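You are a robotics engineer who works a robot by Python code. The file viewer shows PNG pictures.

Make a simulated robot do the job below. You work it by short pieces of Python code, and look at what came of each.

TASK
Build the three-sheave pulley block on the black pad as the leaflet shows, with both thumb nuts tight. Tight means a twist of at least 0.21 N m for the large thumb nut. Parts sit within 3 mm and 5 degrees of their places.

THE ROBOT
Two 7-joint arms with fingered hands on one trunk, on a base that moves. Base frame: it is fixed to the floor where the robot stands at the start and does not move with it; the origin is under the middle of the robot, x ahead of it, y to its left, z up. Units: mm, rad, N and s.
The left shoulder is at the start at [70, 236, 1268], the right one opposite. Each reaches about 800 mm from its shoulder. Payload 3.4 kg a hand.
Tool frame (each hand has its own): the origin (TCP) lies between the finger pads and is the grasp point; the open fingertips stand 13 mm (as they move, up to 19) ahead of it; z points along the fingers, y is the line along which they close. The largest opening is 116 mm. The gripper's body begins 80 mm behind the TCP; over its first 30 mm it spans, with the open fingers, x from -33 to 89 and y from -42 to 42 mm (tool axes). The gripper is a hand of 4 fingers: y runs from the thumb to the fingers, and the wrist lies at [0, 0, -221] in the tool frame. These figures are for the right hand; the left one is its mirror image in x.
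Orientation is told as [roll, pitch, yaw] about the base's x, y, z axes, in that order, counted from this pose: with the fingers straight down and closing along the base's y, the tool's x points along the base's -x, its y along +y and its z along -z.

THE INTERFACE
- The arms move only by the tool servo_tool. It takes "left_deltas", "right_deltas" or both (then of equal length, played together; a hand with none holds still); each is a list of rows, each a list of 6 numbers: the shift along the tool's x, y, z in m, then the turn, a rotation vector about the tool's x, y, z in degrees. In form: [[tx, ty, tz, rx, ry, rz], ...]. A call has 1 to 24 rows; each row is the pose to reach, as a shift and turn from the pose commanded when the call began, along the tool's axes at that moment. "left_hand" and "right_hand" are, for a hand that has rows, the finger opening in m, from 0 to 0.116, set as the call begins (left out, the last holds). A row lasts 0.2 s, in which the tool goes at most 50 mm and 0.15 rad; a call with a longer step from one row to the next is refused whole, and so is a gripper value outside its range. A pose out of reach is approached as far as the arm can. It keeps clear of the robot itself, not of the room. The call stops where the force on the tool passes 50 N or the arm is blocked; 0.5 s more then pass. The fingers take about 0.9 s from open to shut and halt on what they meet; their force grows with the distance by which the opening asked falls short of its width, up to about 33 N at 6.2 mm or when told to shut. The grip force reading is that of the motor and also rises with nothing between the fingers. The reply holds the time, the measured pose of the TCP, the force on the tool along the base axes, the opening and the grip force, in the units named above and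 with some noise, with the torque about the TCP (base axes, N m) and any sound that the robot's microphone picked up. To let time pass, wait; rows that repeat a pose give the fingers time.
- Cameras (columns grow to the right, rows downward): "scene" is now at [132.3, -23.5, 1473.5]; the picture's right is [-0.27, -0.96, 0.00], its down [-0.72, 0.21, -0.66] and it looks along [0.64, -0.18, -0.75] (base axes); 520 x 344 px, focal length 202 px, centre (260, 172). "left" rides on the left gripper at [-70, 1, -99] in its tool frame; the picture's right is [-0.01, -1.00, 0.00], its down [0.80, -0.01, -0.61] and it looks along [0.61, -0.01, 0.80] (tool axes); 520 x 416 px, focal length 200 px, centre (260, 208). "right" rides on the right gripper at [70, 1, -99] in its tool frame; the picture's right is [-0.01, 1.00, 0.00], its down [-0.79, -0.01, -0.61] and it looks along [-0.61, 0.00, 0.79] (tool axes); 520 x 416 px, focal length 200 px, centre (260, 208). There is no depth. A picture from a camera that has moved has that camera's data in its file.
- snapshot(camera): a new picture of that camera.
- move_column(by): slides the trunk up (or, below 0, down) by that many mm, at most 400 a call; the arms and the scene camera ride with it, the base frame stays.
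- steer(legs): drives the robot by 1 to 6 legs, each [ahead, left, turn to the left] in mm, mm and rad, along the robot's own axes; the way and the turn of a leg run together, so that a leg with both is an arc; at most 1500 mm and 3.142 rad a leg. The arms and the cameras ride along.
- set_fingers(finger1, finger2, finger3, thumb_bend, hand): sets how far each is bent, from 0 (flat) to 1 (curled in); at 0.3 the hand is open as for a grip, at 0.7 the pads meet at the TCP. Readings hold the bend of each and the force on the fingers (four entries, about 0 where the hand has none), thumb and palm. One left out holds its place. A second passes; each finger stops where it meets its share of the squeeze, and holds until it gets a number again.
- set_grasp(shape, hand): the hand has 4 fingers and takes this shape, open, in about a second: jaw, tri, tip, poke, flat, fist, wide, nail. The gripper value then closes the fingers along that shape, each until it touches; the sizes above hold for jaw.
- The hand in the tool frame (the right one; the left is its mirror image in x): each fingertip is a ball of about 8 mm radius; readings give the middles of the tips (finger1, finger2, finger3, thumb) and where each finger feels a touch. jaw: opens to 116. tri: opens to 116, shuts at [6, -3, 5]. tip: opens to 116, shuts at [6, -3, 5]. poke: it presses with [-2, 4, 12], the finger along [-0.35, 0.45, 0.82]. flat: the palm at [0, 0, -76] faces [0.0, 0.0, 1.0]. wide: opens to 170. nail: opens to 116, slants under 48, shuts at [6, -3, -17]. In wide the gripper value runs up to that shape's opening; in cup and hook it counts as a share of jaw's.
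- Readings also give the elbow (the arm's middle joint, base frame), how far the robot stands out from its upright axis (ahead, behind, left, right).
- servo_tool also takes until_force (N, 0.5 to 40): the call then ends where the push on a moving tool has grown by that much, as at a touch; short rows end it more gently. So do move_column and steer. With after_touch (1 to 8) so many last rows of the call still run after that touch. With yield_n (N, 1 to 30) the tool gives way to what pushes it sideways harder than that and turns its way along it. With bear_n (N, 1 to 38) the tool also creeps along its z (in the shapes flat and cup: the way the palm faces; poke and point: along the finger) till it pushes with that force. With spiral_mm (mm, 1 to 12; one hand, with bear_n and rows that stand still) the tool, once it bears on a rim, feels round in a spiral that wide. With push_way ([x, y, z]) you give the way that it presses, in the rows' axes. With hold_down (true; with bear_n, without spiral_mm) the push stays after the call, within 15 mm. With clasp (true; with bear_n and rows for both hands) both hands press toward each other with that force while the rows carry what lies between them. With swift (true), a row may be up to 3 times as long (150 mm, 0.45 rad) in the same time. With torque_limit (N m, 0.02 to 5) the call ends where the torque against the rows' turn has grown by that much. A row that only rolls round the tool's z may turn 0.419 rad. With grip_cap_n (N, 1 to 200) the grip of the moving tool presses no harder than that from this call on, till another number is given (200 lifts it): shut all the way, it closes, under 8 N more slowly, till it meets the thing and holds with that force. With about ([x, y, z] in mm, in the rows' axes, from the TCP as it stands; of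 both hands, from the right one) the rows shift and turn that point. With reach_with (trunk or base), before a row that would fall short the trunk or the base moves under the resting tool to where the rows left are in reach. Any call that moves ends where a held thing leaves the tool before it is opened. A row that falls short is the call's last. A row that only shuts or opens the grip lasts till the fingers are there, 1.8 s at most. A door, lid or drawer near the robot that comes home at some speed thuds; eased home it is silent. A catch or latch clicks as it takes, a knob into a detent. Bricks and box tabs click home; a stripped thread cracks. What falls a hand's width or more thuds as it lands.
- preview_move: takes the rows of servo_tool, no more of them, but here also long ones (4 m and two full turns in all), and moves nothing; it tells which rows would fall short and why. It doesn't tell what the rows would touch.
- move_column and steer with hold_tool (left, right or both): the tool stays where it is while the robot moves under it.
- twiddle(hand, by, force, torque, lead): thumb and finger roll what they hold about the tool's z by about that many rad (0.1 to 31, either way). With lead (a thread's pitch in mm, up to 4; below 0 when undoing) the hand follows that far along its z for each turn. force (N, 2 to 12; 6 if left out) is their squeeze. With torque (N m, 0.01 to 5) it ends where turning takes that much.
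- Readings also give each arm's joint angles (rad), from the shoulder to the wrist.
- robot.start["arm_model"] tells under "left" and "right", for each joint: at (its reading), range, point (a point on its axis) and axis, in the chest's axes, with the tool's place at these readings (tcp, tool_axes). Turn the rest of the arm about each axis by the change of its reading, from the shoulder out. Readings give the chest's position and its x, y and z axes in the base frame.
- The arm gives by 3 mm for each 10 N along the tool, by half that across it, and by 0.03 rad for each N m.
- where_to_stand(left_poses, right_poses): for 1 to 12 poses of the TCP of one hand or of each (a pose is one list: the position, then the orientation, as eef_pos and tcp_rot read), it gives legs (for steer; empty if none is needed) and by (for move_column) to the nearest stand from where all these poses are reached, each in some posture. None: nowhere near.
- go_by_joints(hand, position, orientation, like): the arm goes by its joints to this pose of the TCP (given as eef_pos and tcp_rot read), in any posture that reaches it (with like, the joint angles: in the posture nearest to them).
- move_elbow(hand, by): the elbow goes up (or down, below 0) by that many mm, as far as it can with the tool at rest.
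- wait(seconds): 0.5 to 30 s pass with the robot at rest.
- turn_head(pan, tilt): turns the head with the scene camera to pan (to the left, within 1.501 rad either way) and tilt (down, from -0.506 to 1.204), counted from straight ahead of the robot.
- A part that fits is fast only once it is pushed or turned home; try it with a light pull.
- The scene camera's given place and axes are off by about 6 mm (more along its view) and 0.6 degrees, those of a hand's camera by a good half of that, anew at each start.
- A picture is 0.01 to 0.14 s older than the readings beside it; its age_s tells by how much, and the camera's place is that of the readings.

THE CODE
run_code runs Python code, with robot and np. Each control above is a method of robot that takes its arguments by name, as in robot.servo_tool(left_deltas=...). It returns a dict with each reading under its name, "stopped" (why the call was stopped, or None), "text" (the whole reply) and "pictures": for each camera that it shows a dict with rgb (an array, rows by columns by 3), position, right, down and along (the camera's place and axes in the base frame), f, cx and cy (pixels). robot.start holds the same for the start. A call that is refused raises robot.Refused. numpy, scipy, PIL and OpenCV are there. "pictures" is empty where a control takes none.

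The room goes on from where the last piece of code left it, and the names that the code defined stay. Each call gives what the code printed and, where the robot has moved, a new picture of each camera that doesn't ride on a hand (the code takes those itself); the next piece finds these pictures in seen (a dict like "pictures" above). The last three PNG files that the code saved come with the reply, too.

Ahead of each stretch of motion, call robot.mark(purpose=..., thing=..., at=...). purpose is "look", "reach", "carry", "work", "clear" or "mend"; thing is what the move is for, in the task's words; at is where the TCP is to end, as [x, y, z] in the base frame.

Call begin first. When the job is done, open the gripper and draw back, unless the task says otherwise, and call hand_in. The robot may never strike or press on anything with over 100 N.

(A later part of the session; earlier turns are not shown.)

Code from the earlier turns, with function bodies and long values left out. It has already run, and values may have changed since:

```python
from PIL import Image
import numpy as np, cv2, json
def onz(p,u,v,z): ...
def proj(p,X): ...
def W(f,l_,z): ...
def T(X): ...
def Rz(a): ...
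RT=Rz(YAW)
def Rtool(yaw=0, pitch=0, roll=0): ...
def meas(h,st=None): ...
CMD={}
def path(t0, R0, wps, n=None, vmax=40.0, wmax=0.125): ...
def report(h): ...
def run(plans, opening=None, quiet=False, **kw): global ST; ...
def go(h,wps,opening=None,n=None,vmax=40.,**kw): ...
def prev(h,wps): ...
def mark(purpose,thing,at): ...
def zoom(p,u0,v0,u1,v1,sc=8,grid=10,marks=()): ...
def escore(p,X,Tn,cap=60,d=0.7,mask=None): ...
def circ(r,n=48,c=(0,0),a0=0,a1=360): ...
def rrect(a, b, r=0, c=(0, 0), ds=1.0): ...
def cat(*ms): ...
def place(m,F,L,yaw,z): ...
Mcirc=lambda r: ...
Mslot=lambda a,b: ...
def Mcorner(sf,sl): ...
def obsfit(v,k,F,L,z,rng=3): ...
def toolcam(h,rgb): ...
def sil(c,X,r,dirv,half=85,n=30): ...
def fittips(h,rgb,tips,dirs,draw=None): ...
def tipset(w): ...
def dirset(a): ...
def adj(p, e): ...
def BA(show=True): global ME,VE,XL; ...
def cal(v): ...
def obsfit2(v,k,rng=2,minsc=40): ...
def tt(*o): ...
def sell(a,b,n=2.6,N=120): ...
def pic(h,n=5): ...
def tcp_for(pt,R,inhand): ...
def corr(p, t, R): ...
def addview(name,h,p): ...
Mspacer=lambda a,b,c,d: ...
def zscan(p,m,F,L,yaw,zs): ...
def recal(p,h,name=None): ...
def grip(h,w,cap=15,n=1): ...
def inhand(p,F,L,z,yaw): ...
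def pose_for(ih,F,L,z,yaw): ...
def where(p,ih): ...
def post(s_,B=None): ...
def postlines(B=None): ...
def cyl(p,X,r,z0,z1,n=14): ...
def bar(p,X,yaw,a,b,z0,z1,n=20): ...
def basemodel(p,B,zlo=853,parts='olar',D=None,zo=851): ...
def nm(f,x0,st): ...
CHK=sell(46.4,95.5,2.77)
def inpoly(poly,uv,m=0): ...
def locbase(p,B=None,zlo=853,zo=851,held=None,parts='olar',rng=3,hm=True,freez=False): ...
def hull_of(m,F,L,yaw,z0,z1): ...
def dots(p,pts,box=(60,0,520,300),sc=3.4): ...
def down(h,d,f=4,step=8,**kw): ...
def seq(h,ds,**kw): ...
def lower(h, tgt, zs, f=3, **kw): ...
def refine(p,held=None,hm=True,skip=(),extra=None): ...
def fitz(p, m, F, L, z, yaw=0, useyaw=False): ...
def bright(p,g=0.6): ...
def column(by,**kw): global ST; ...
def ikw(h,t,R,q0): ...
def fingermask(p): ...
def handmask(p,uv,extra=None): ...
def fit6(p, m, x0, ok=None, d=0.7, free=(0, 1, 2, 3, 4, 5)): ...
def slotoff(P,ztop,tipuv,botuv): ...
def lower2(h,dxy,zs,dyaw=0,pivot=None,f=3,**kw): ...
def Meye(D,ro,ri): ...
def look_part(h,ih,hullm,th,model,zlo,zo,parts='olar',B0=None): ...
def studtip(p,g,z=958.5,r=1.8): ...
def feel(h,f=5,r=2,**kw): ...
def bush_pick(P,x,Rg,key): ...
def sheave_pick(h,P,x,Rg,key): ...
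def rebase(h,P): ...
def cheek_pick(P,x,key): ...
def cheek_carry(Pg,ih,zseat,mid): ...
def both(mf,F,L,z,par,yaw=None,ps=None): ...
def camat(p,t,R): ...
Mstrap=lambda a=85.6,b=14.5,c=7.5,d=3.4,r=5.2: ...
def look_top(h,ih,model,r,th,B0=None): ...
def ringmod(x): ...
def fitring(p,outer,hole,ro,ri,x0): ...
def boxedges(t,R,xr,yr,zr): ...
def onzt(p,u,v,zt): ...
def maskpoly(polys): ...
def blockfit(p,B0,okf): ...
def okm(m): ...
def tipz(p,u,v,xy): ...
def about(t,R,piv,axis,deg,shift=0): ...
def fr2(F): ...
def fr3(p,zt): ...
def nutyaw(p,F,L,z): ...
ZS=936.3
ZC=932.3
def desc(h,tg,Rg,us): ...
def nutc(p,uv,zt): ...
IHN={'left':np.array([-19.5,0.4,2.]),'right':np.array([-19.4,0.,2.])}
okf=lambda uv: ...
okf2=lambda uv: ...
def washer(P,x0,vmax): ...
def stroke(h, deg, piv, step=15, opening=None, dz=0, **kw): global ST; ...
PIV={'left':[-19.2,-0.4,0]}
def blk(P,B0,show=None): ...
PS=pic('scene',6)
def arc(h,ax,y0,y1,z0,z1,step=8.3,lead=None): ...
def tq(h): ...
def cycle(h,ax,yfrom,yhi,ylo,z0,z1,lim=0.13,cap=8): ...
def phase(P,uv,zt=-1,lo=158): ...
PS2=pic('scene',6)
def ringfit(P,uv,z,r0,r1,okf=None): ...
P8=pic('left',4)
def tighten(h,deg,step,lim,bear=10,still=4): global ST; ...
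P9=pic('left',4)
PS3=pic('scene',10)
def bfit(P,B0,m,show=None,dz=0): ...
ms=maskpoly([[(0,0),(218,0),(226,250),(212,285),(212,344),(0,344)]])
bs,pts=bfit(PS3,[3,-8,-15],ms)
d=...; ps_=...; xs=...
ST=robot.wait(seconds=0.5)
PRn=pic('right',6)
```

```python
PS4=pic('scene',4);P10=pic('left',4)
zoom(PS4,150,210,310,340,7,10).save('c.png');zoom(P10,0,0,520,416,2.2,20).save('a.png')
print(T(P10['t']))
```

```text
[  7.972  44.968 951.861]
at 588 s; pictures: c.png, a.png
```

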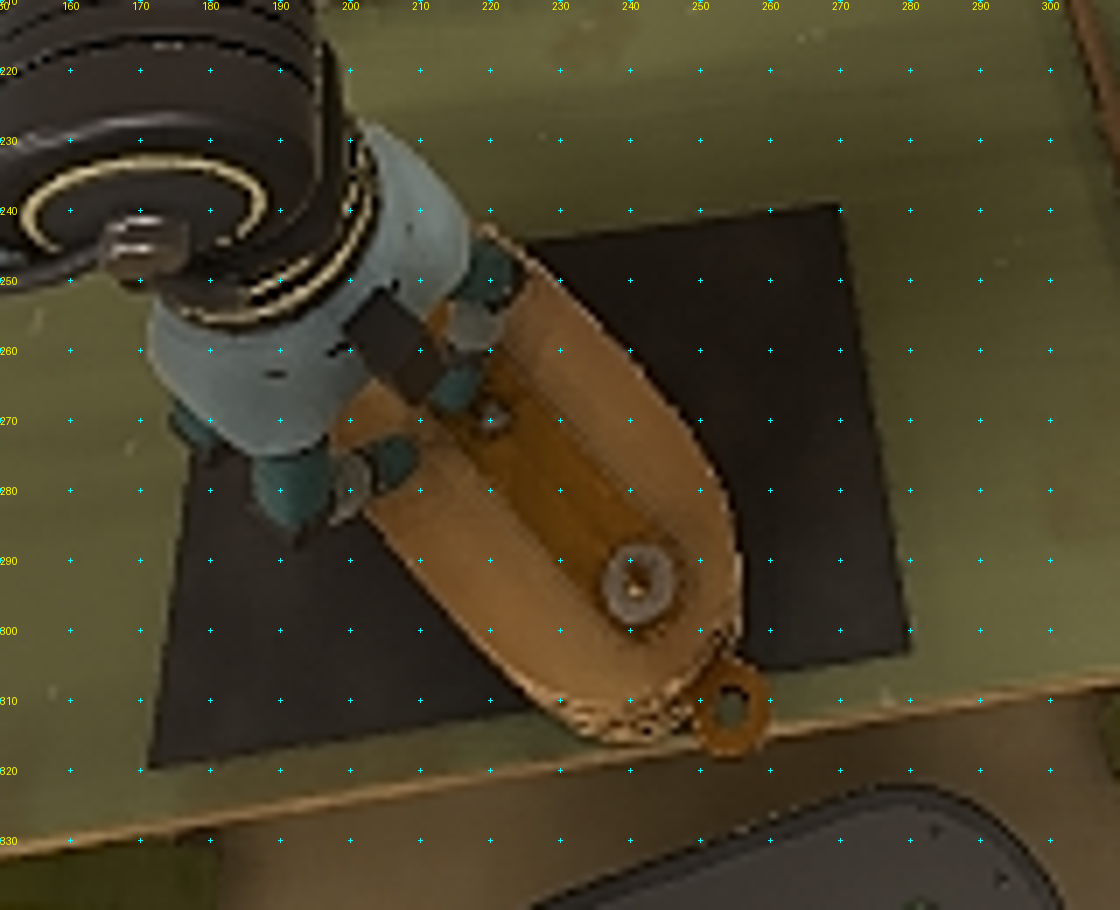

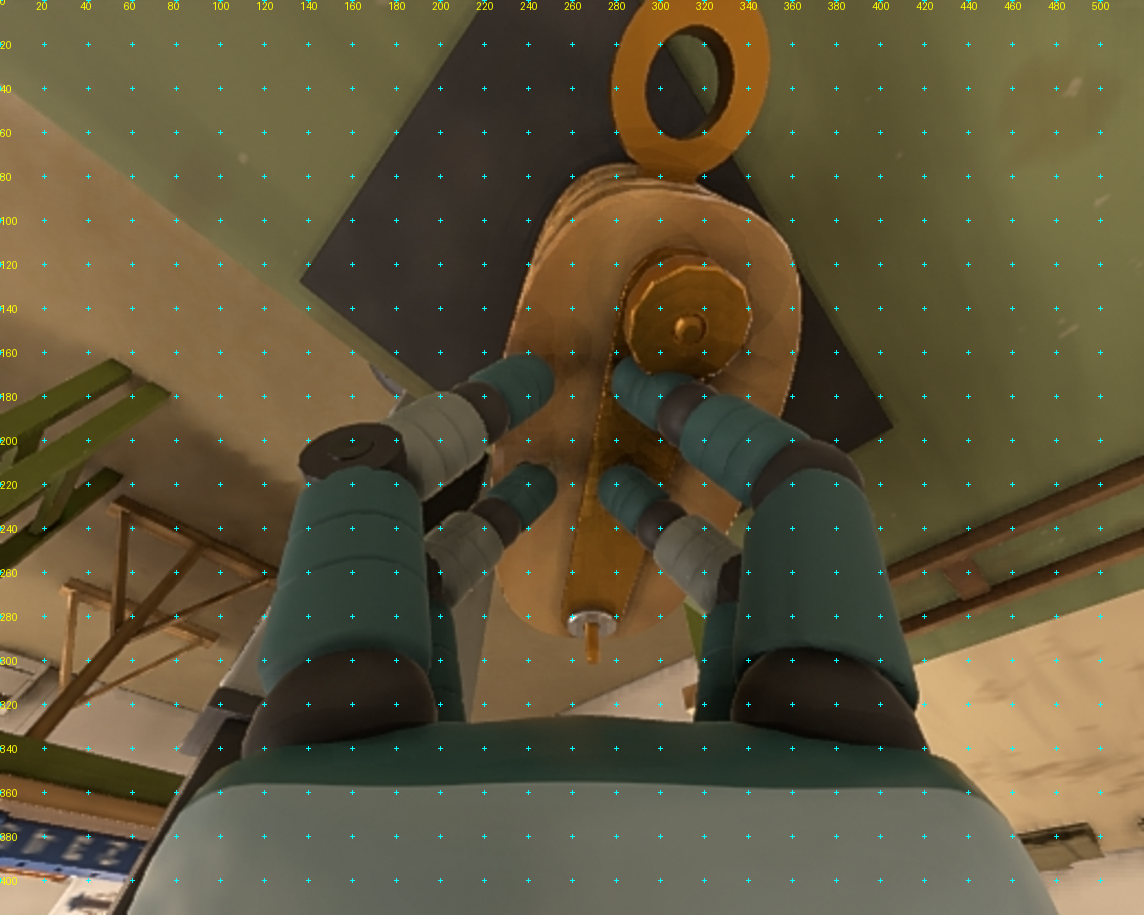

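```python
Image.fromarray(np.asarray(PS4['rgb']).astype(np.uint8)).resize((1300,860),Image.BICUBIC).save('c.png')
a=T(onz(PS4,220.3,269.8,941));r=T(onz(PS4,241.2,293.5,940.5));n=T(onz(P10,312.5,147.5,953));print(a,r,n,np.linalg.norm((r-n)[:2]))
yaw0=np.degrees(np.arctan2(-(n-r)[0],(n-r)[1]));print(yaw0)
ms4=maskpoly([[(0,0),(218,0),(226,250),(222,262),(212,278),(200,290),(200,344),(0,344)]])
bs,pts=bfit(PS4,[*a[:2],yaw0],ms4);dots(PS4,pts,box=(180,230,290,330),sc=9).save('b.png')
ml=maskpoly([[(115,200),(200,168),(215,158),(255,158),(255,250),(225,280),(215,330),(110,330)],[(274,158),(320,165),(395,205),(425,330),(310,330),(300,270),(270,230)],[(0,322),(520,322),(520,416),(0,416)],[(280,110),(345,110),(345,175),(280,175)]])
bl,pts=bfit(P10,bs,ml);dots(P10,pts,box=(180,0,420,320),sc=3.2).save('a.png')
print(np.array(CHK[0]).min(0),np.array(CHK[0]).max(0))
c=np.array(CHK[0]);print(c[(abs(c[:,1])<24)&(c[:,0]>0)].round(1))
```

```text
[ -5.09    8.978 941.   ] [-59.658 -36.326 940.5  ] [ 51.241  55.154 953.   ] 143.76138252077922
-50.481055456723546
block [ -7.4    5.83 -52.66] 46 167 [49.2 49. ] [-64.  -37.4]
block [ -4.49   9.84 -50.23] 37 152 [50.2 55.4] [-59.2 -35.7]
[-46.4   -95.494] [46.4   95.494]
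[[ 46.4   2. ]
 [ 46.4   6. ]
 [ 46.4  10. ]
 [ 46.3  14.1]
 [ 46.2  18.1]
 [ 46.1  22.1]
 [ 46.1 -22.1]
 [ 46.2 -18.1]
 [ 46.3 -14.1]
 [ 46.4 -10. ]
 [ 46.4  -6. ]
 [ 46.4  -2. ]]
at 588 s; pictures: c.png, b.png, a.png
```

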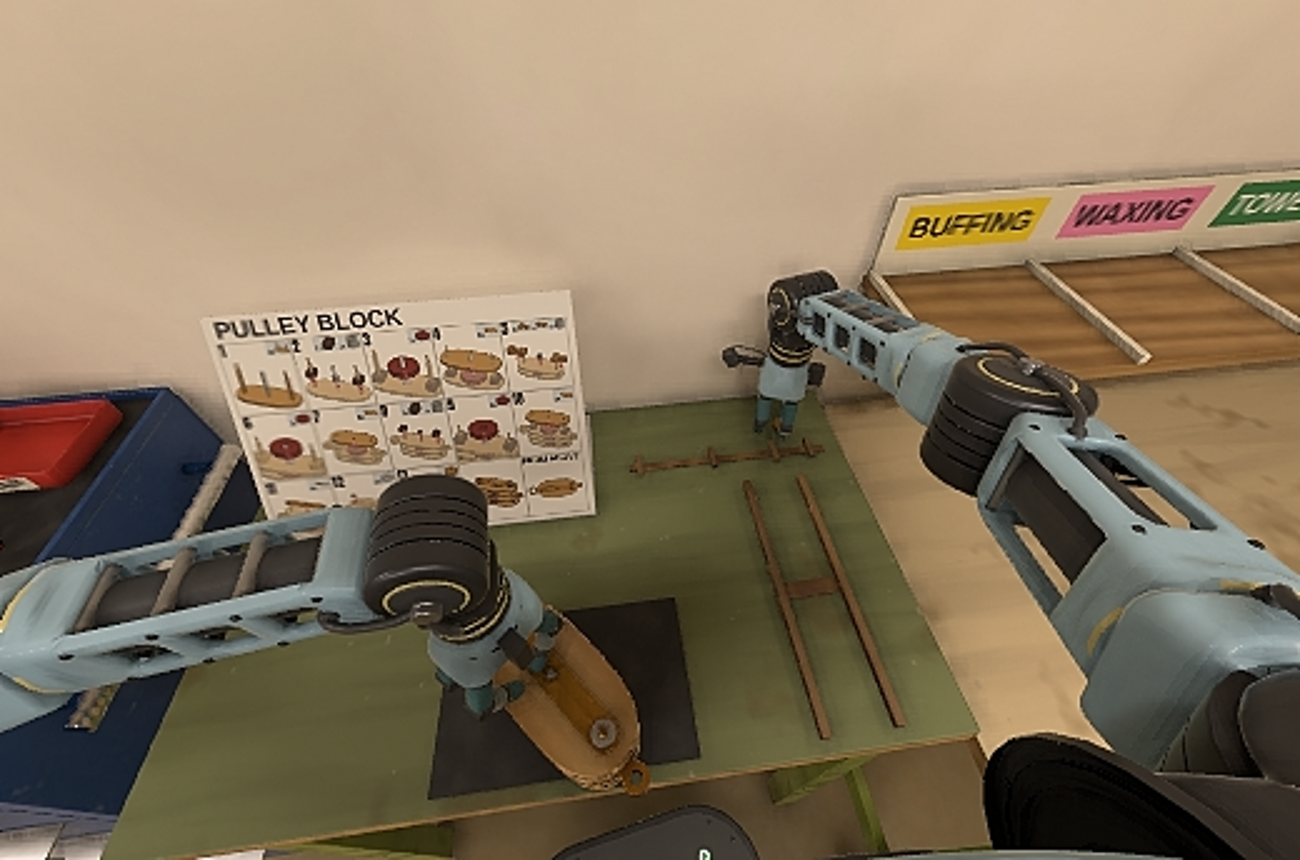

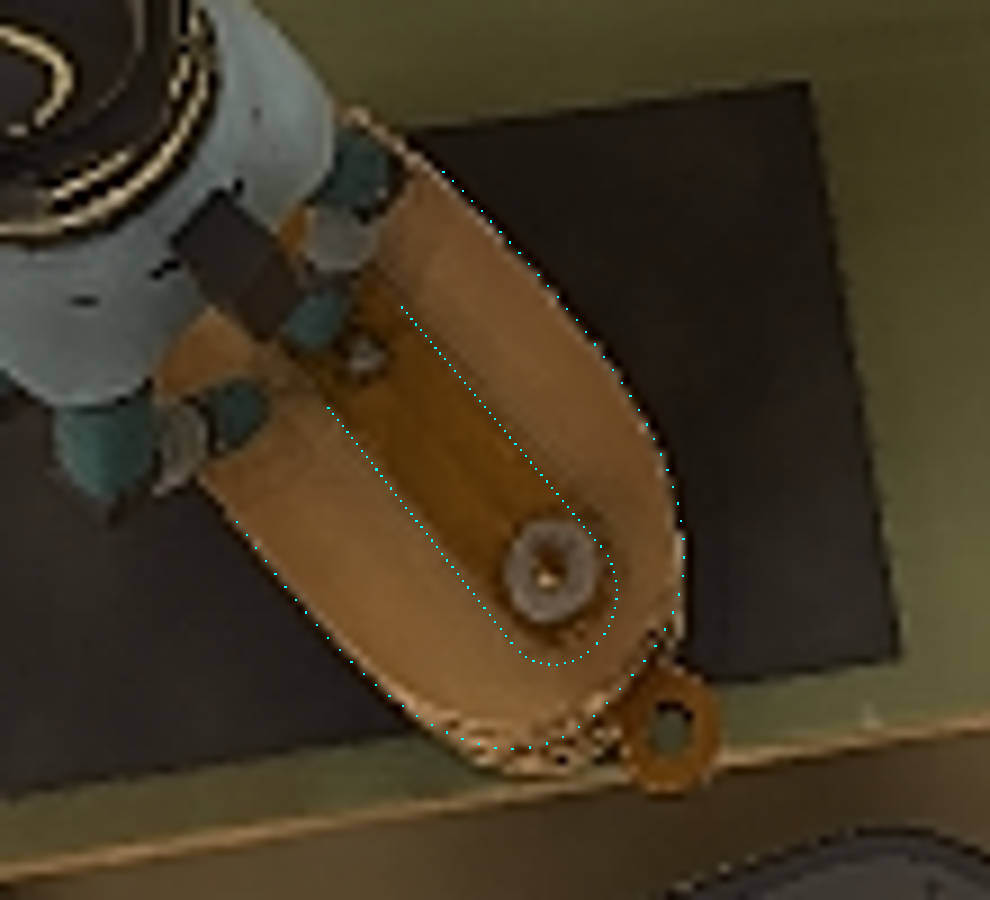

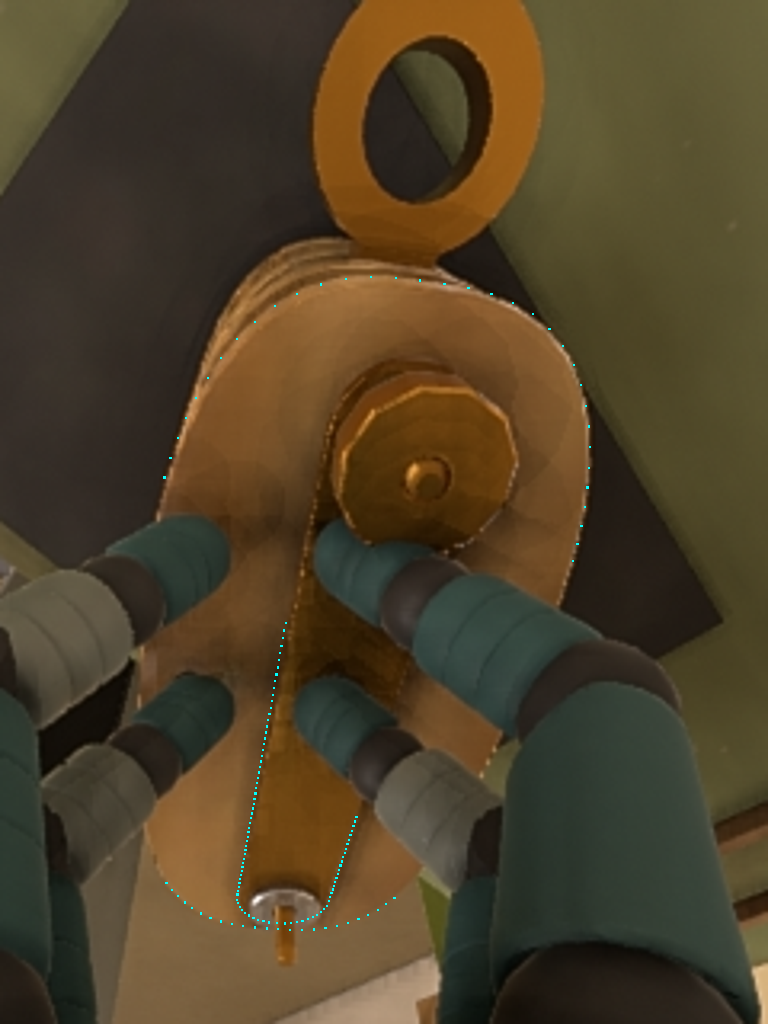

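```python
t,R=CMD['left'];Bc=np.array([-4.5,9.6,-50.3]);Rg=Rtool(Bc[2]+90)
mark('mend','pulley block',W(*Bc[:2],933))
up=np.array([0,0,1.])
run({'left':[(t+up*4+R@np.array([1,1,0]),R),(t+up*10+R@np.array([4,3,0]),R),(t+up*16+R@np.array([12,6,0]),R)],'right':[CMD['right']]*3},{'right':40},grip_cap_n=8)
print(ST['left_finger forces'])
if max(ST['left_finger forces'])<1:
    go('left',[(W(*Bc[:2],962),Rg)],opening=114,n=5)
    P11=pic('left',6)
    zoom(P11,0,0,520,416,2.2,20).save('a.png')
```

```text
left T [  4.4  43.8 951.8] rpy [-0.6 -0.4 46.2] meas-cmd [0. 0. 0.] F [-1.7 -2.   0.6] w 10.4 grip 0.1 q [ 1.24  0.6  -1.52  2.25 -1.88  1.63  0.73] stop: stopped in row 1 (left hand): the held thing left the tool; the commanded pose is now the measured one t 588.5
right T [ 353.3 -323.4  856.3] rpy [   0.1    0.2 -112.2] meas-cmd [0. 0. 0.] F [1.1 0.2 0. ] w 39.3 grip 0.1 q [ 1.22  0.53 -1.4   0.62 -1.74  1.32 -2.52] stop: stopped in row 1 (left hand): the held thing left the tool; the commanded pose is now the measured one t 588.5
["left joints allow a turn about the tool's z of: [3.665, -2.443]", "right joints allow a turn about the tool's z of: [5.585, -0.349]", 'stopped in row 1 (left hand): the held thing left the tool; the commanded pose is now the measured one']
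[0.0, 0.0, 0.0, 0.1, 2.7, 0.1]
at 589 s; pictures: scene
```

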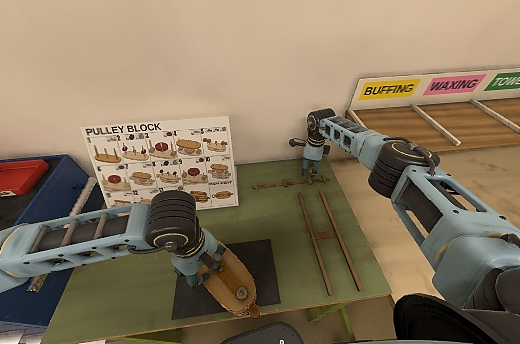

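```python
t,R=CMD['left']
run({'left':[(t+up*4+R@np.array([1,1,0]),R),(t+up*10+R@np.array([4,3,0]),R),(t+up*16+R@np.array([12,6,0]),R)]})
print(ST['left_finger forces'])
if max(ST['left_finger forces'])<1 and not ST['stopped']:
    go('left',[(W(*Bc[:2],962),Rg)],opening=114,n=5)
P11=pic('left',6)
zoom(P11,0,0,520,416,2.2,20).save('a.png');print(ST['left_fingertips'])
```

```text
left T [ -7.9  41.6 967.7] rpy [-0.4 -0.3 46.4] meas-cmd [0.4 2.3 0. ] F [-0.4 -0.4  0.8] w 13.8 grip 0.1 q [ 1.25  0.59 -1.49  2.3  -1.84  1.67  0.78] stop: None t 589.7
["left joints allow a turn about the tool's z of: [3.84, -2.269]"]
[0.1, 0.0, 0.0, 0.0, 0.0, 0.0]
left T [ -2.1  11.4 961.6] rpy [ 0.1  0.5 40. ] meas-cmd [ 2.4  1.8 -0.4] F [ 0.8  0.4 -0.7] w 112.6 grip 0.0 q [ 1.26  0.46 -1.51  2.21 -1.84  1.67  0.7 ] stop: None t 591.6
["left joints allow a turn about the tool's z of: [3.665, -2.443]"]
[[-19.7, 65.2, 4.9], [18.8, 65.1, 4.7], [19.3, -65.2, 4.8], [-18.9, -65.2, 4.0]]
at 592 s; pictures: scene, a.png
```

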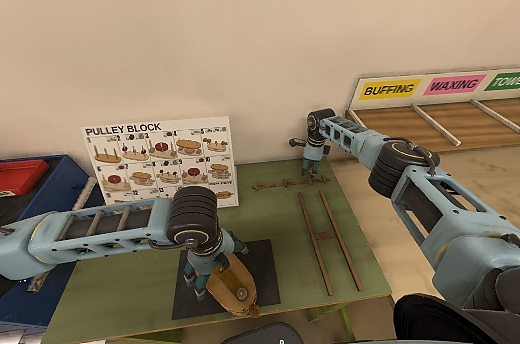

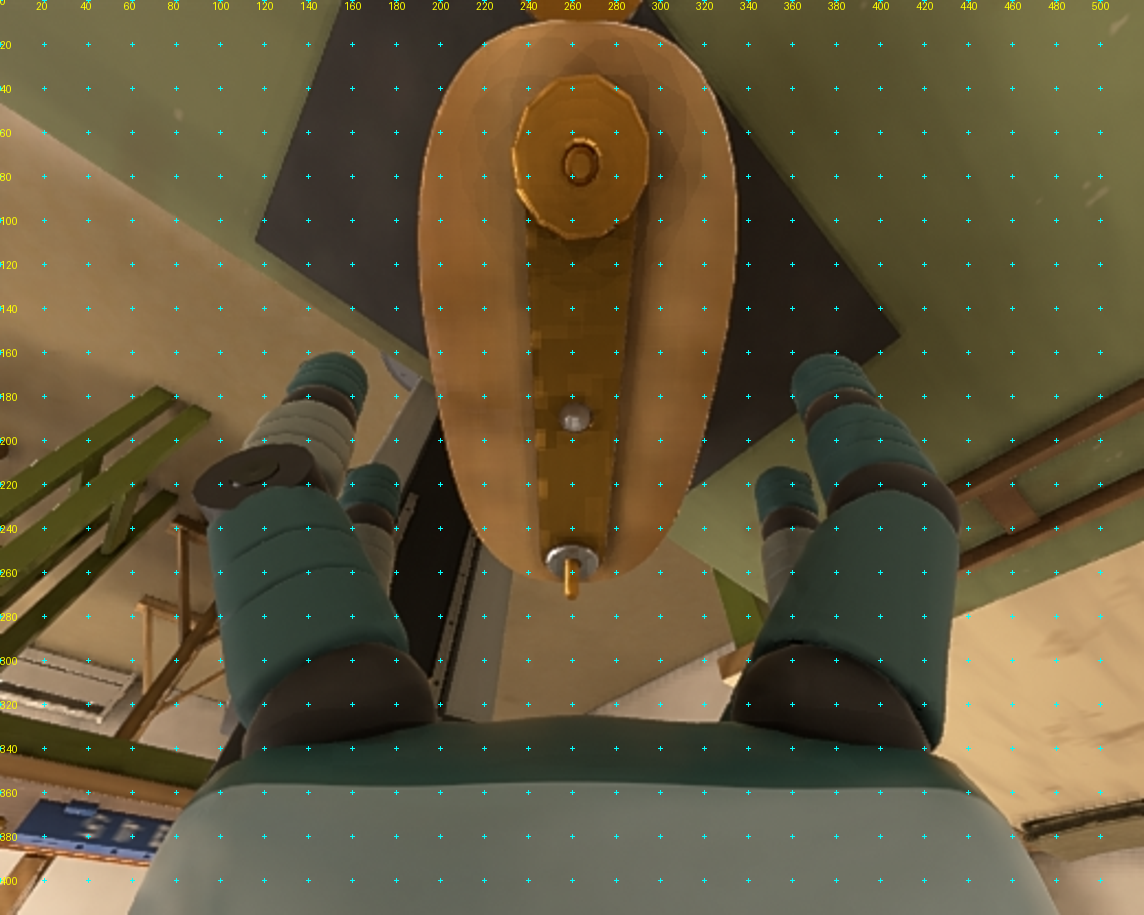

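```python
m11=maskpoly([[(0,150),(175,150),(185,210),(200,330),(0,416)],[(520,150),(355,150),(340,210),(330,330),(520,416)],[(0,322),(520,322),(520,416),(0,416)],[(228,30),(298,30),(298,112),(228,112)]])
b11,pts=bfit(P11,Bc,m11);print(T(P11['t']))
d=b11[:2]-T(P11['t'])[:2];print(d)
t,R=CMD['left'];t2=t+RT@np.r_[d*.8,0];t2[2]=933.5
run({'left':path(t,R,[(t2,R)],n=5)},{'left':106},until_force=4)
if not ST['stopped']:
    run({'left':[CMD['left']]},{'left':82},grip_cap_n=8)
print(ST['left_fingertips'],ST['left_finger forces'],ST['left_touch'])
P12=pic('left',3);zoom(P12,0,0,520,416,2.2,20).save('a.png')
```

```text
block [ -4.86   9.54 -50.48] 43 264 [50.1 54.9] [-59.8 -35.8]
[ -0.359  11.63  961.697]
[-4.498 -2.085]
left T [ -5.    9.5 933.1] rpy [ 0.1  0.5 40. ] meas-cmd [ 3.1  1.6 -0.4] F [ 0.2 -0.2 -0.2] w 107.2 grip 0.1 q [ 1.21  0.47 -1.57  2.19 -1.92  1.62  0.7 ] stop: None t 593.4
["left joints allow a turn about the tool's z of: [3.665, -2.443]"]
left T [ -4.9   9.3 932.9] rpy [ 0.1  0.5 40. ] meas-cmd [ 3.2  1.4 -0.6] F [ 0.4 -0.4  0.8] w 90.5 grip 7.6 q [ 1.21  0.47 -1.57  2.19 -1.92  1.62  0.7 ] stop: None t 594.3
["left joints allow a turn about the tool's z of: [3.665, -2.443]"]
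[[-18.9, 50.8, 4.8], [18.3, 51.0, 5.2], [20.0, -51.9, 5.2], [-18.5, -50.6, 4.5]] [6.2, 6.3, 6.4, 0.0, 6.4, 0.0] [[-18.6, 45.3, 4.6], [18.8, 44.5, 4.2], [18.7, -46.2, 3.9], [-18.2, -46.2, 2.9]]
at 594 s; pictures: scene, a.png
```

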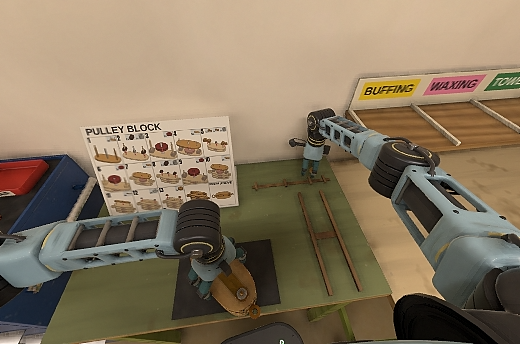

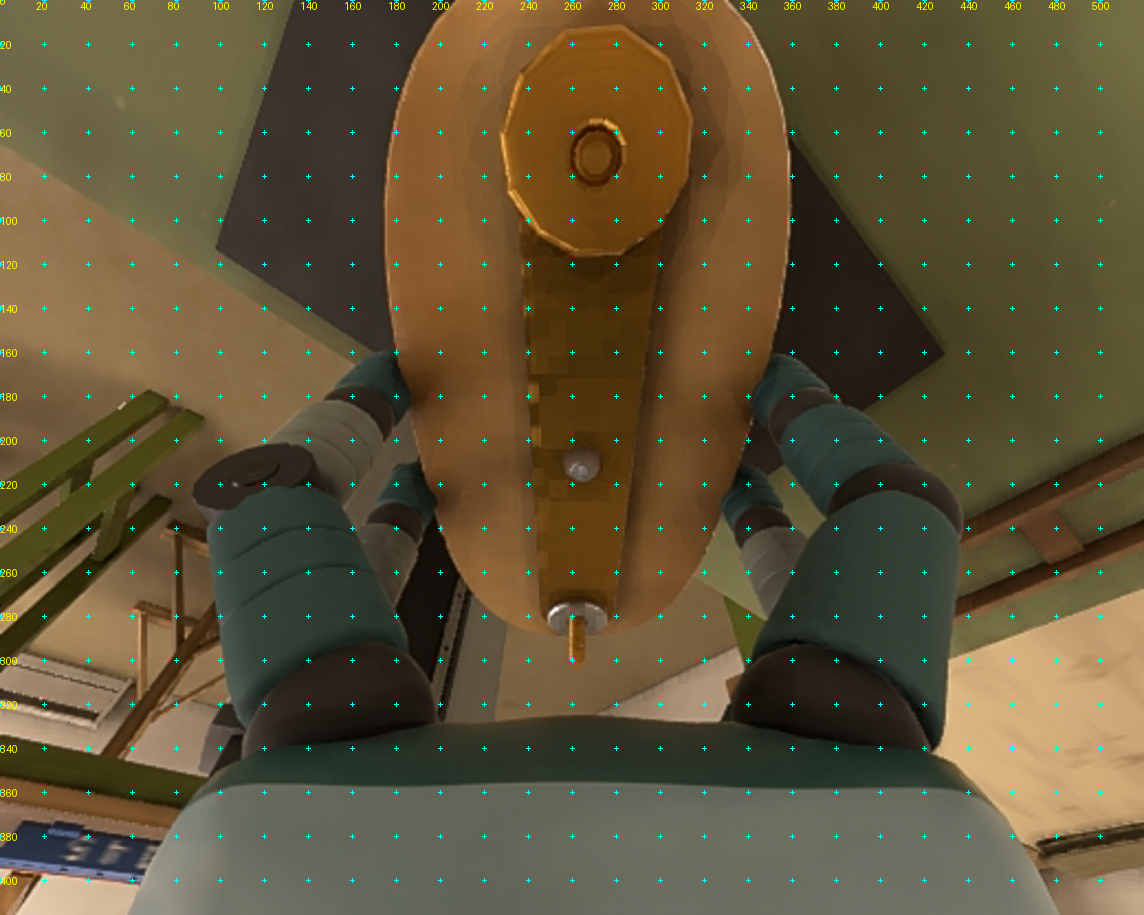

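```python
t,R=CMD['left'];t2=t+RT@np.array([19.,-14.5,0]);R2=Rz(np.radians(50.3))@R
mark('mend','pulley block',t2)
run({'left':path(t,R,[(t2,R2)],n=14)})
print(ST['left_fingertips'],ST['left_finger forces'],ST['left_ft_torque'])
P13=pic('left',4);PS5=pic('scene',4)
zoom(P13,0,0,520,416,2.2,20).save('a.png');zoom(PS5,150,210,310,340,7,10).save('c.png')
```

```text
left T [ 13.2  -5.9 931.8] rpy [ 0.3 -0.1 89.5] meas-cmd [ 2.3  0.7 -1.7] F [0.3 0.3 0.4] w 81.6 grip 1.5 q [ 1.13  0.4  -1.48  2.09 -1.97  1.7   1.5 ] stop: None t 597.8
["left joints allow a turn about the tool's z of: [4.538, -1.571]"]
[[-18.6, 47.3, 5.4], [18.9, 50.9, 4.0], [18.5, -47.6, 5.5], [-18.9, -50.2, 3.7]] [2.8, 4.0, 1.9, 0.0, 4.5, 0.1] [0.01, -0.02, -0.12]
at 598 s; pictures: scene, a.png, c.png
```

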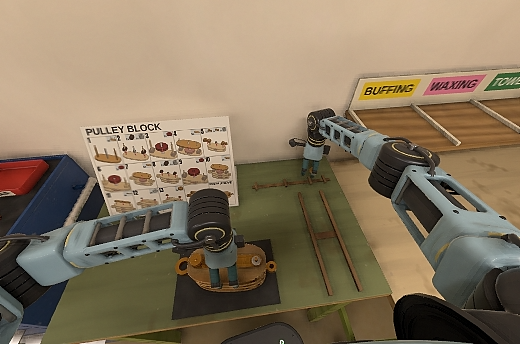

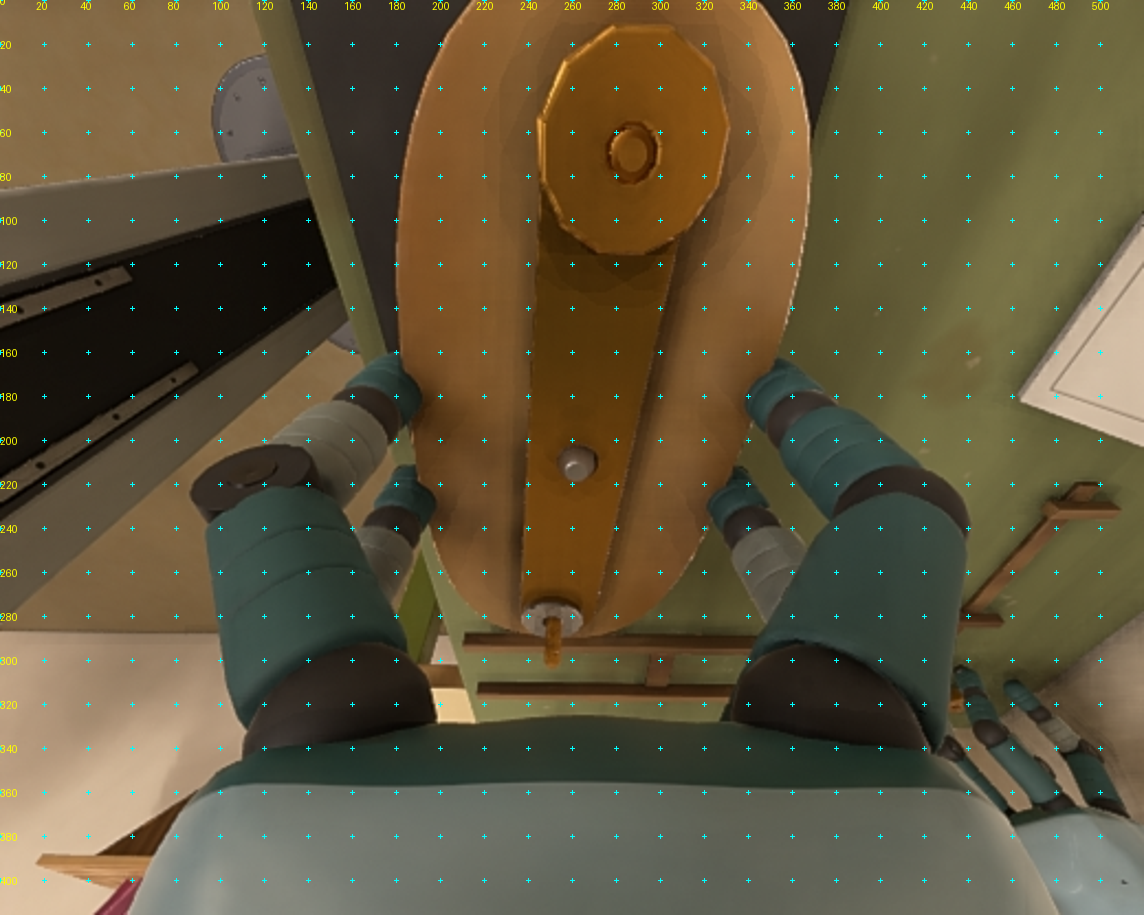

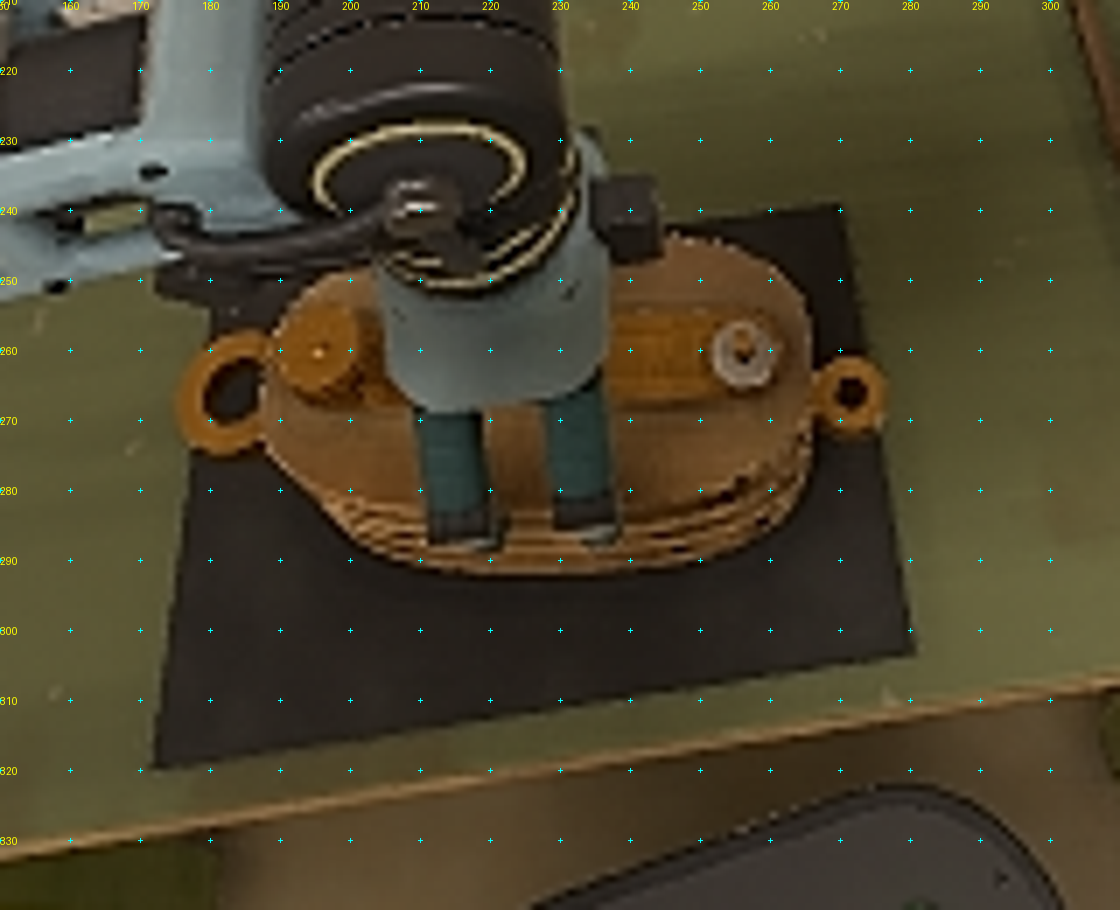

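```python
t,R=CMD['left'];R2=Rz(np.radians(7))@R
run({'left':path(t,R,[(t,R2)],n=3)},quiet=True)
mark('clear','pulley block',W(10,215,1000))
run({'left':[CMD['left']]},{'left':112});print(ST['left_finger forces'])
t,R=CMD['left'];a=T(t)
go('left',[(W(a[0],a[1],965),R),(W(a[0],a[1]+15,992),R)],n=4)
P14=pic('left',6);zoom(P14,0,0,520,416,2.2,20).save('a.png')
```

```text
left T [ 15.4  -5.  933.1] rpy [ 0.2 -0.1 97.2] meas-cmd [ 4.5  1.6 -0.4] F [ 0.2  0.4 -0.2] w 112.6 grip 0.0 q [ 1.11  0.39 -1.47  2.09 -1.98  1.71  1.63] stop: None t 600.1
["left joints allow a turn about the tool's z of: [4.712, -1.571]"]
[0.0, 0.0, 0.0, 0.0, 0.0, 0.0]
left T [ 13.4  11.6 991. ] rpy [ 0.1 -0.1 97.2] meas-cmd [ 2.5  3.1 -1. ] F [-0.  -0.8  0. ] w 112.6 grip 0.1 q [ 1.25  0.44 -1.39  2.17 -1.8   1.76  1.66] stop: None t 601.4
["left joints allow a turn about the tool's z of: [4.538, -1.396]"]
at 601 s; pictures: scene, a.png
```

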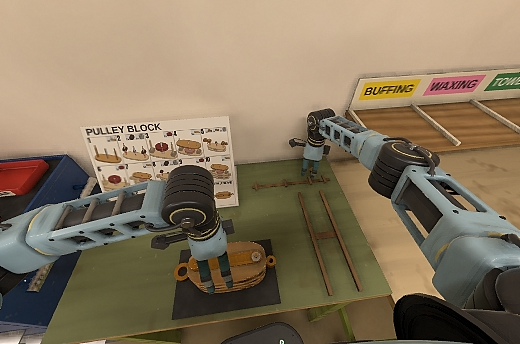

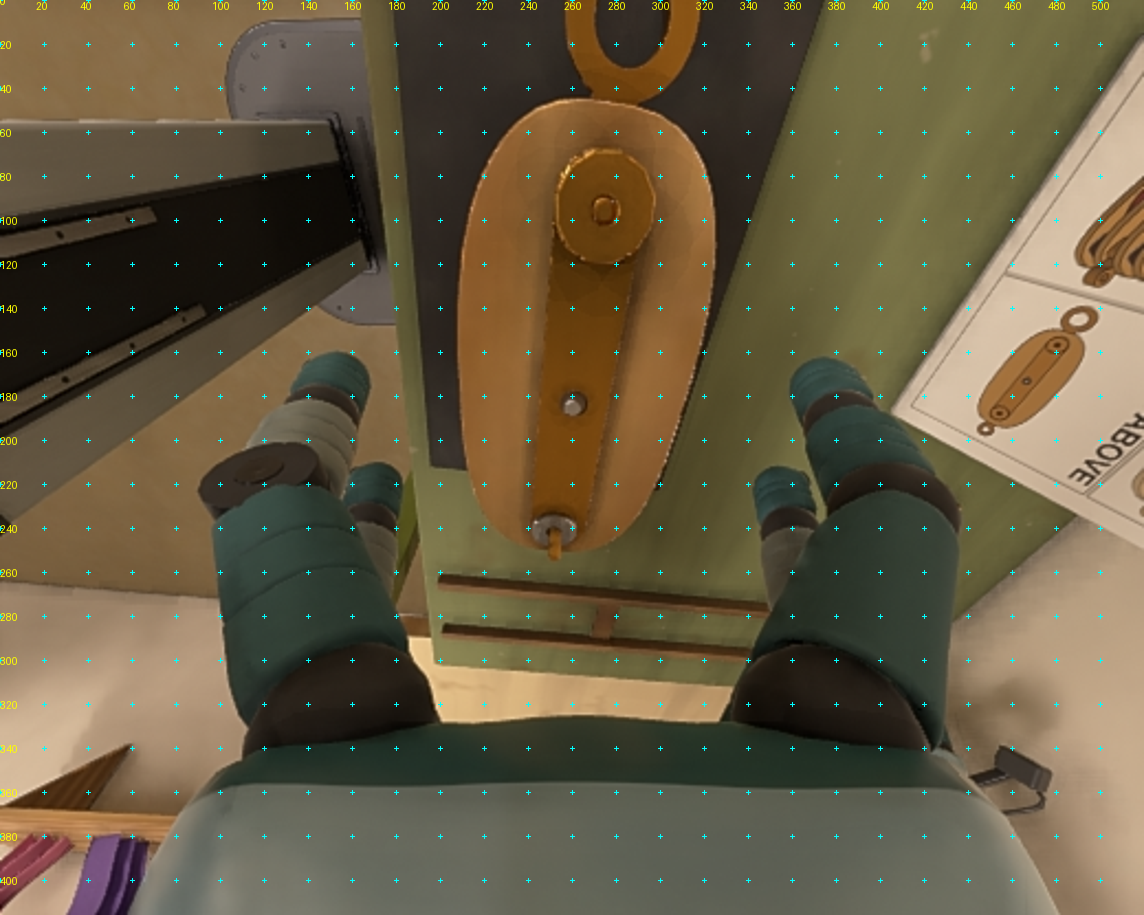

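```python
m14=maskpoly([[(0,150),(175,150),(185,210),(200,330),(0,416)],[(520,150),(355,150),(340,210),(330,330),(520,416)],[(0,322),(520,322),(520,416),(0,416)],[(248,62),(302,62),(302,122),(248,122)]])
b14,pts=bfit(P14,[13,-4,1],m14);BASE=b14.copy()
x,_=ringfit(P14,(287,8),894.5,21.4,12,lambda uv:(uv[:,1]>3)&(uv[:,1]<42));d=x[:2]-post(1,b14);print(x,np.linalg.norm(d),np.degrees(np.arctan2(-d[0],d[1]))-b14[2])
PS6=pic('scene',8)
ms6=maskpoly([[(0,0),(236,0),(236,344),(0,344)]])
b,_=bfit(PS6,b14,ms6);xs,ps_=ringfit(PS6,(270.5,262),894,13,5.8,lambda uv:uv[:,0]>267)
d=xs[:2]-post(-1,b);print(xs.round(1),np.linalg.norm(d).round(1),np.degrees(np.arctan2(d[0],-d[1]))-b[2])
dots(PS6,ps_,box=(160,225,300,325),sc=8).save('c.png')
PRn=pic('right',6);zoom(PRn,200,170,330,270,7).save('b.png');print(T(PRn['t']),T(meas('right')[0]))
```

```text
block [14.34 -4.2   0.98] 41 270 [13.1 67. ] [ 15.6 -75.4]
[ 17.323 113.884  21.377  11.989] 47.083028490586976 -6.101126697713791
block [13.82 -5.66  0.57] 44 117 [13.1 65.5] [ 14.5 -76.9]
[  15.2 -115.2   12.8    5.4] 38.4 0.4830180288929654
[ 354.067 -321.981  855.668] [ 353.464 -323.231  856.1  ]
at 601 s; pictures: c.png, b.png
```

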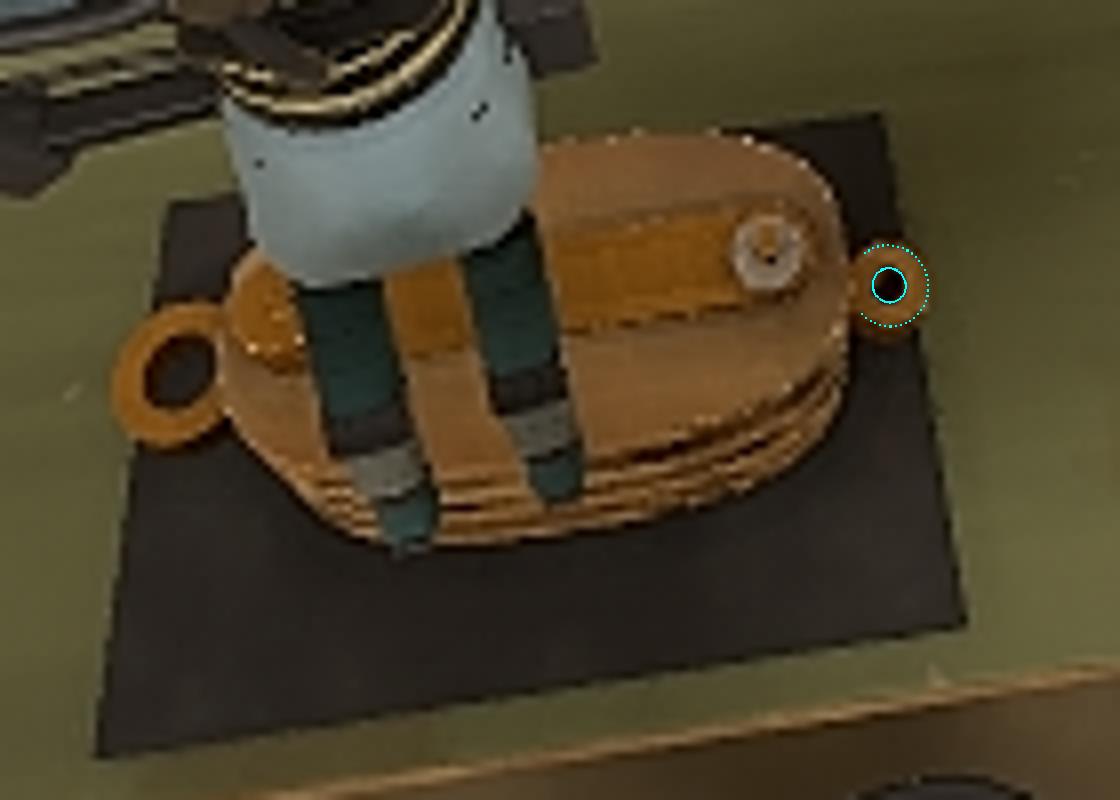

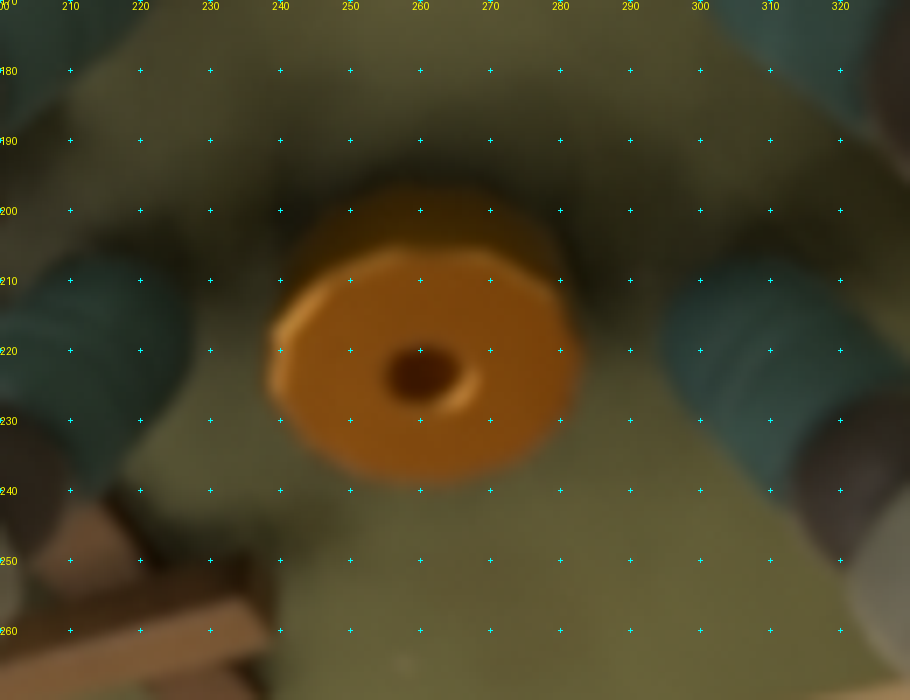

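```python
tr,Rr=CMD['right'];tr2=tr-up*1.7
pl_=path(*CMD['left'],[(W(14,110,1000),Rtool(92)),(W(12,215,990),Rtool(91))])
mark('reach','thumb nut',tr2)
run({'left':pl_,'right':[(tr+(tr2-tr)*min(1,(i+1)/3),Rr) for i in range(len(pl_))]},{'left':44,'right':32})
run({'right':[CMD['right']]},{'right':14},grip_cap_n=6)
print(ST['right_fingertips'],ST['right_finger forces'],ST['right_touch'])
PRn=pic('right',6);zoom(PRn,200,170,330,270,7).save('b.png')
P15=pic('left',8);zoom(P15,190,190,330,330,7).save('a.png')
```

```text
left T [ 14.7 217.4 989.1] rpy [ 0.2  0.2 91.3] meas-cmd [ 2.7  2.4 -0.9] F [0.6 0.1 0.3] w 42.2 grip 0.1 q [ 1.16  1.25 -1.25  2.36 -1.71  1.61  0.96] stop: None t 604.4
right T [ 354.5 -323.2  854.1] rpy [   0.1    0.1 -112.2] meas-cmd [ 1.2  0.2 -0.5] F [ 0.6 -0.1  0.4] w 31.4 grip 0.0 q [ 1.22  0.52 -1.4   0.61 -1.74  1.31 -2.53] stop: None t 604.4
["left joints allow a turn about the tool's z of: [3.84, -1.92]", "right joints allow a turn about the tool's z of: [5.585, -0.349]"]
right T [ 354.7 -323.2  854. ] rpy [   0.2    0.2 -112.2] meas-cmd [ 1.4  0.2 -0.6] F [ 0.2  0.2 -0.7] w 19.7 grip 5.5 q [ 1.22  0.52 -1.4   0.6  -1.74  1.31 -2.53] stop: None t 609.5
["right joints allow a turn about the tool's z of: [5.585, -0.349]"]
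[[19.1, 8.5, 2.3], [-18.8, 19.2, 4.3], [-18.9, -18.9, 3.7], [17.8, -13.2, 3.9]] [0.0, 5.2, 5.1, 0.0, 0.1, 0.0] [None, [-19.2, 13.0, 4.3], [-19.4, -13.1, 3.7], None]
at 610 s; pictures: scene, b.png, a.png
```

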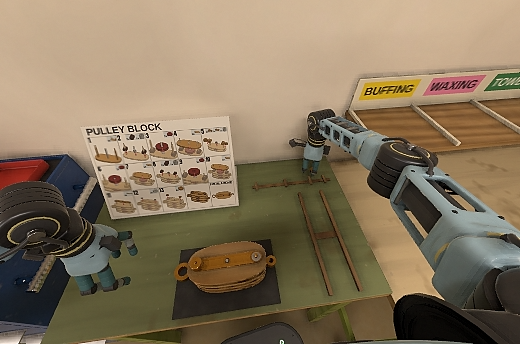

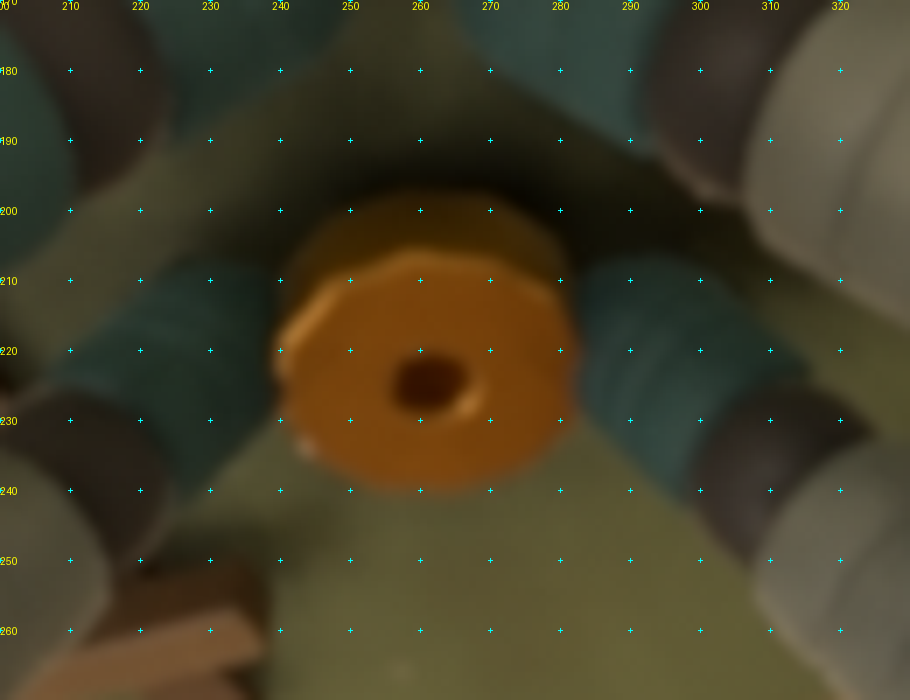

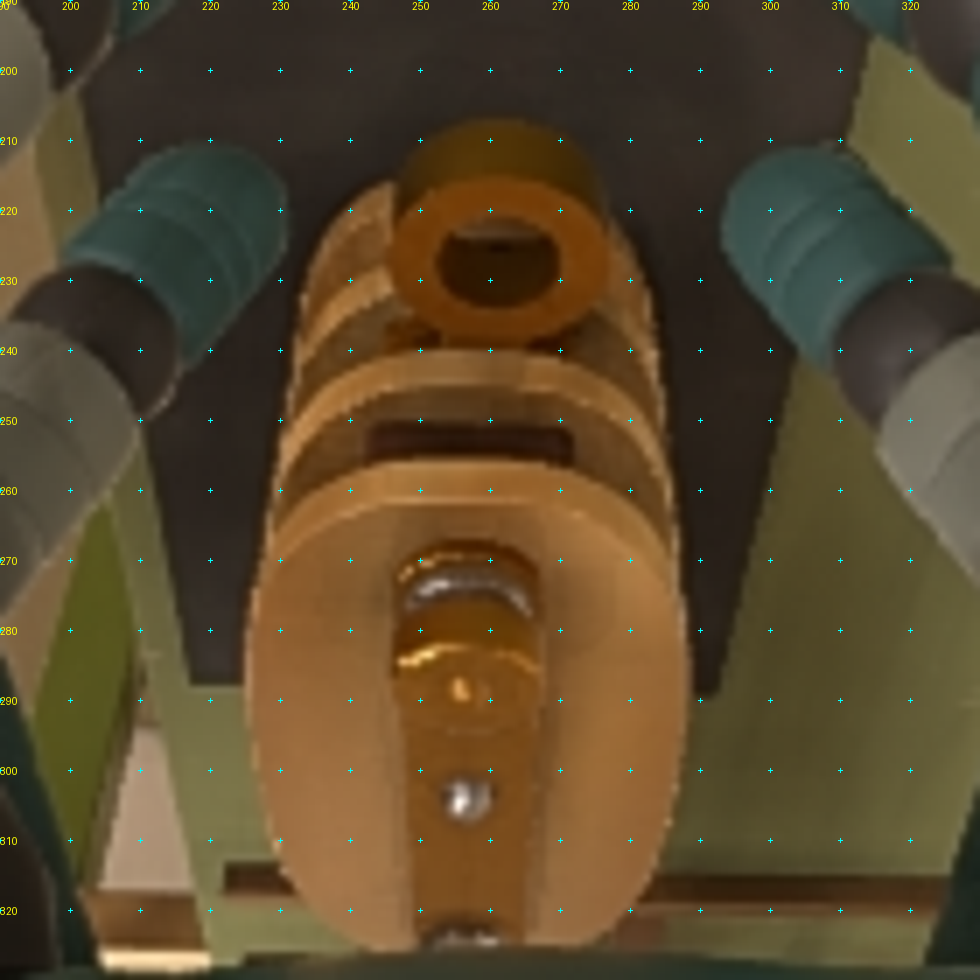

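```python
IHN['right']=onzt(PRn,261.4,224.6,1.7);print(IHN['right']);PIV['right']=[-19.3,0,0]
pr=post(-1);YR=355;RR=Rtool(YR)
tg=tcp_for(W(pr[0]+8,pr[1],956.8+12+20),RR,IHN['right']);print(T(tg))
t,R=CMD['right'];a=T(t)
wps=[(W(a[0],a[1],885),R),(W(300,-280,960),Rtool(252)),(W(170,-185,1005),Rtool(285)),(W(60,-110,1008),Rtool(330)),(tg,RR)]
r=prev('right',wps)
```

```text
[-19.478  -0.      1.7  ]
[  4.154 -73.693 990.5  ]
every row is in reach
right fingertips at the last pose, as now bent (base frame): [[551.0, -134.0, 988.0], [590.0, -142.0, 985.0], [573.0, -176.0, 986.0], [542.0, -154.0, 987.0]]
at 610 s; pictures: scene
```

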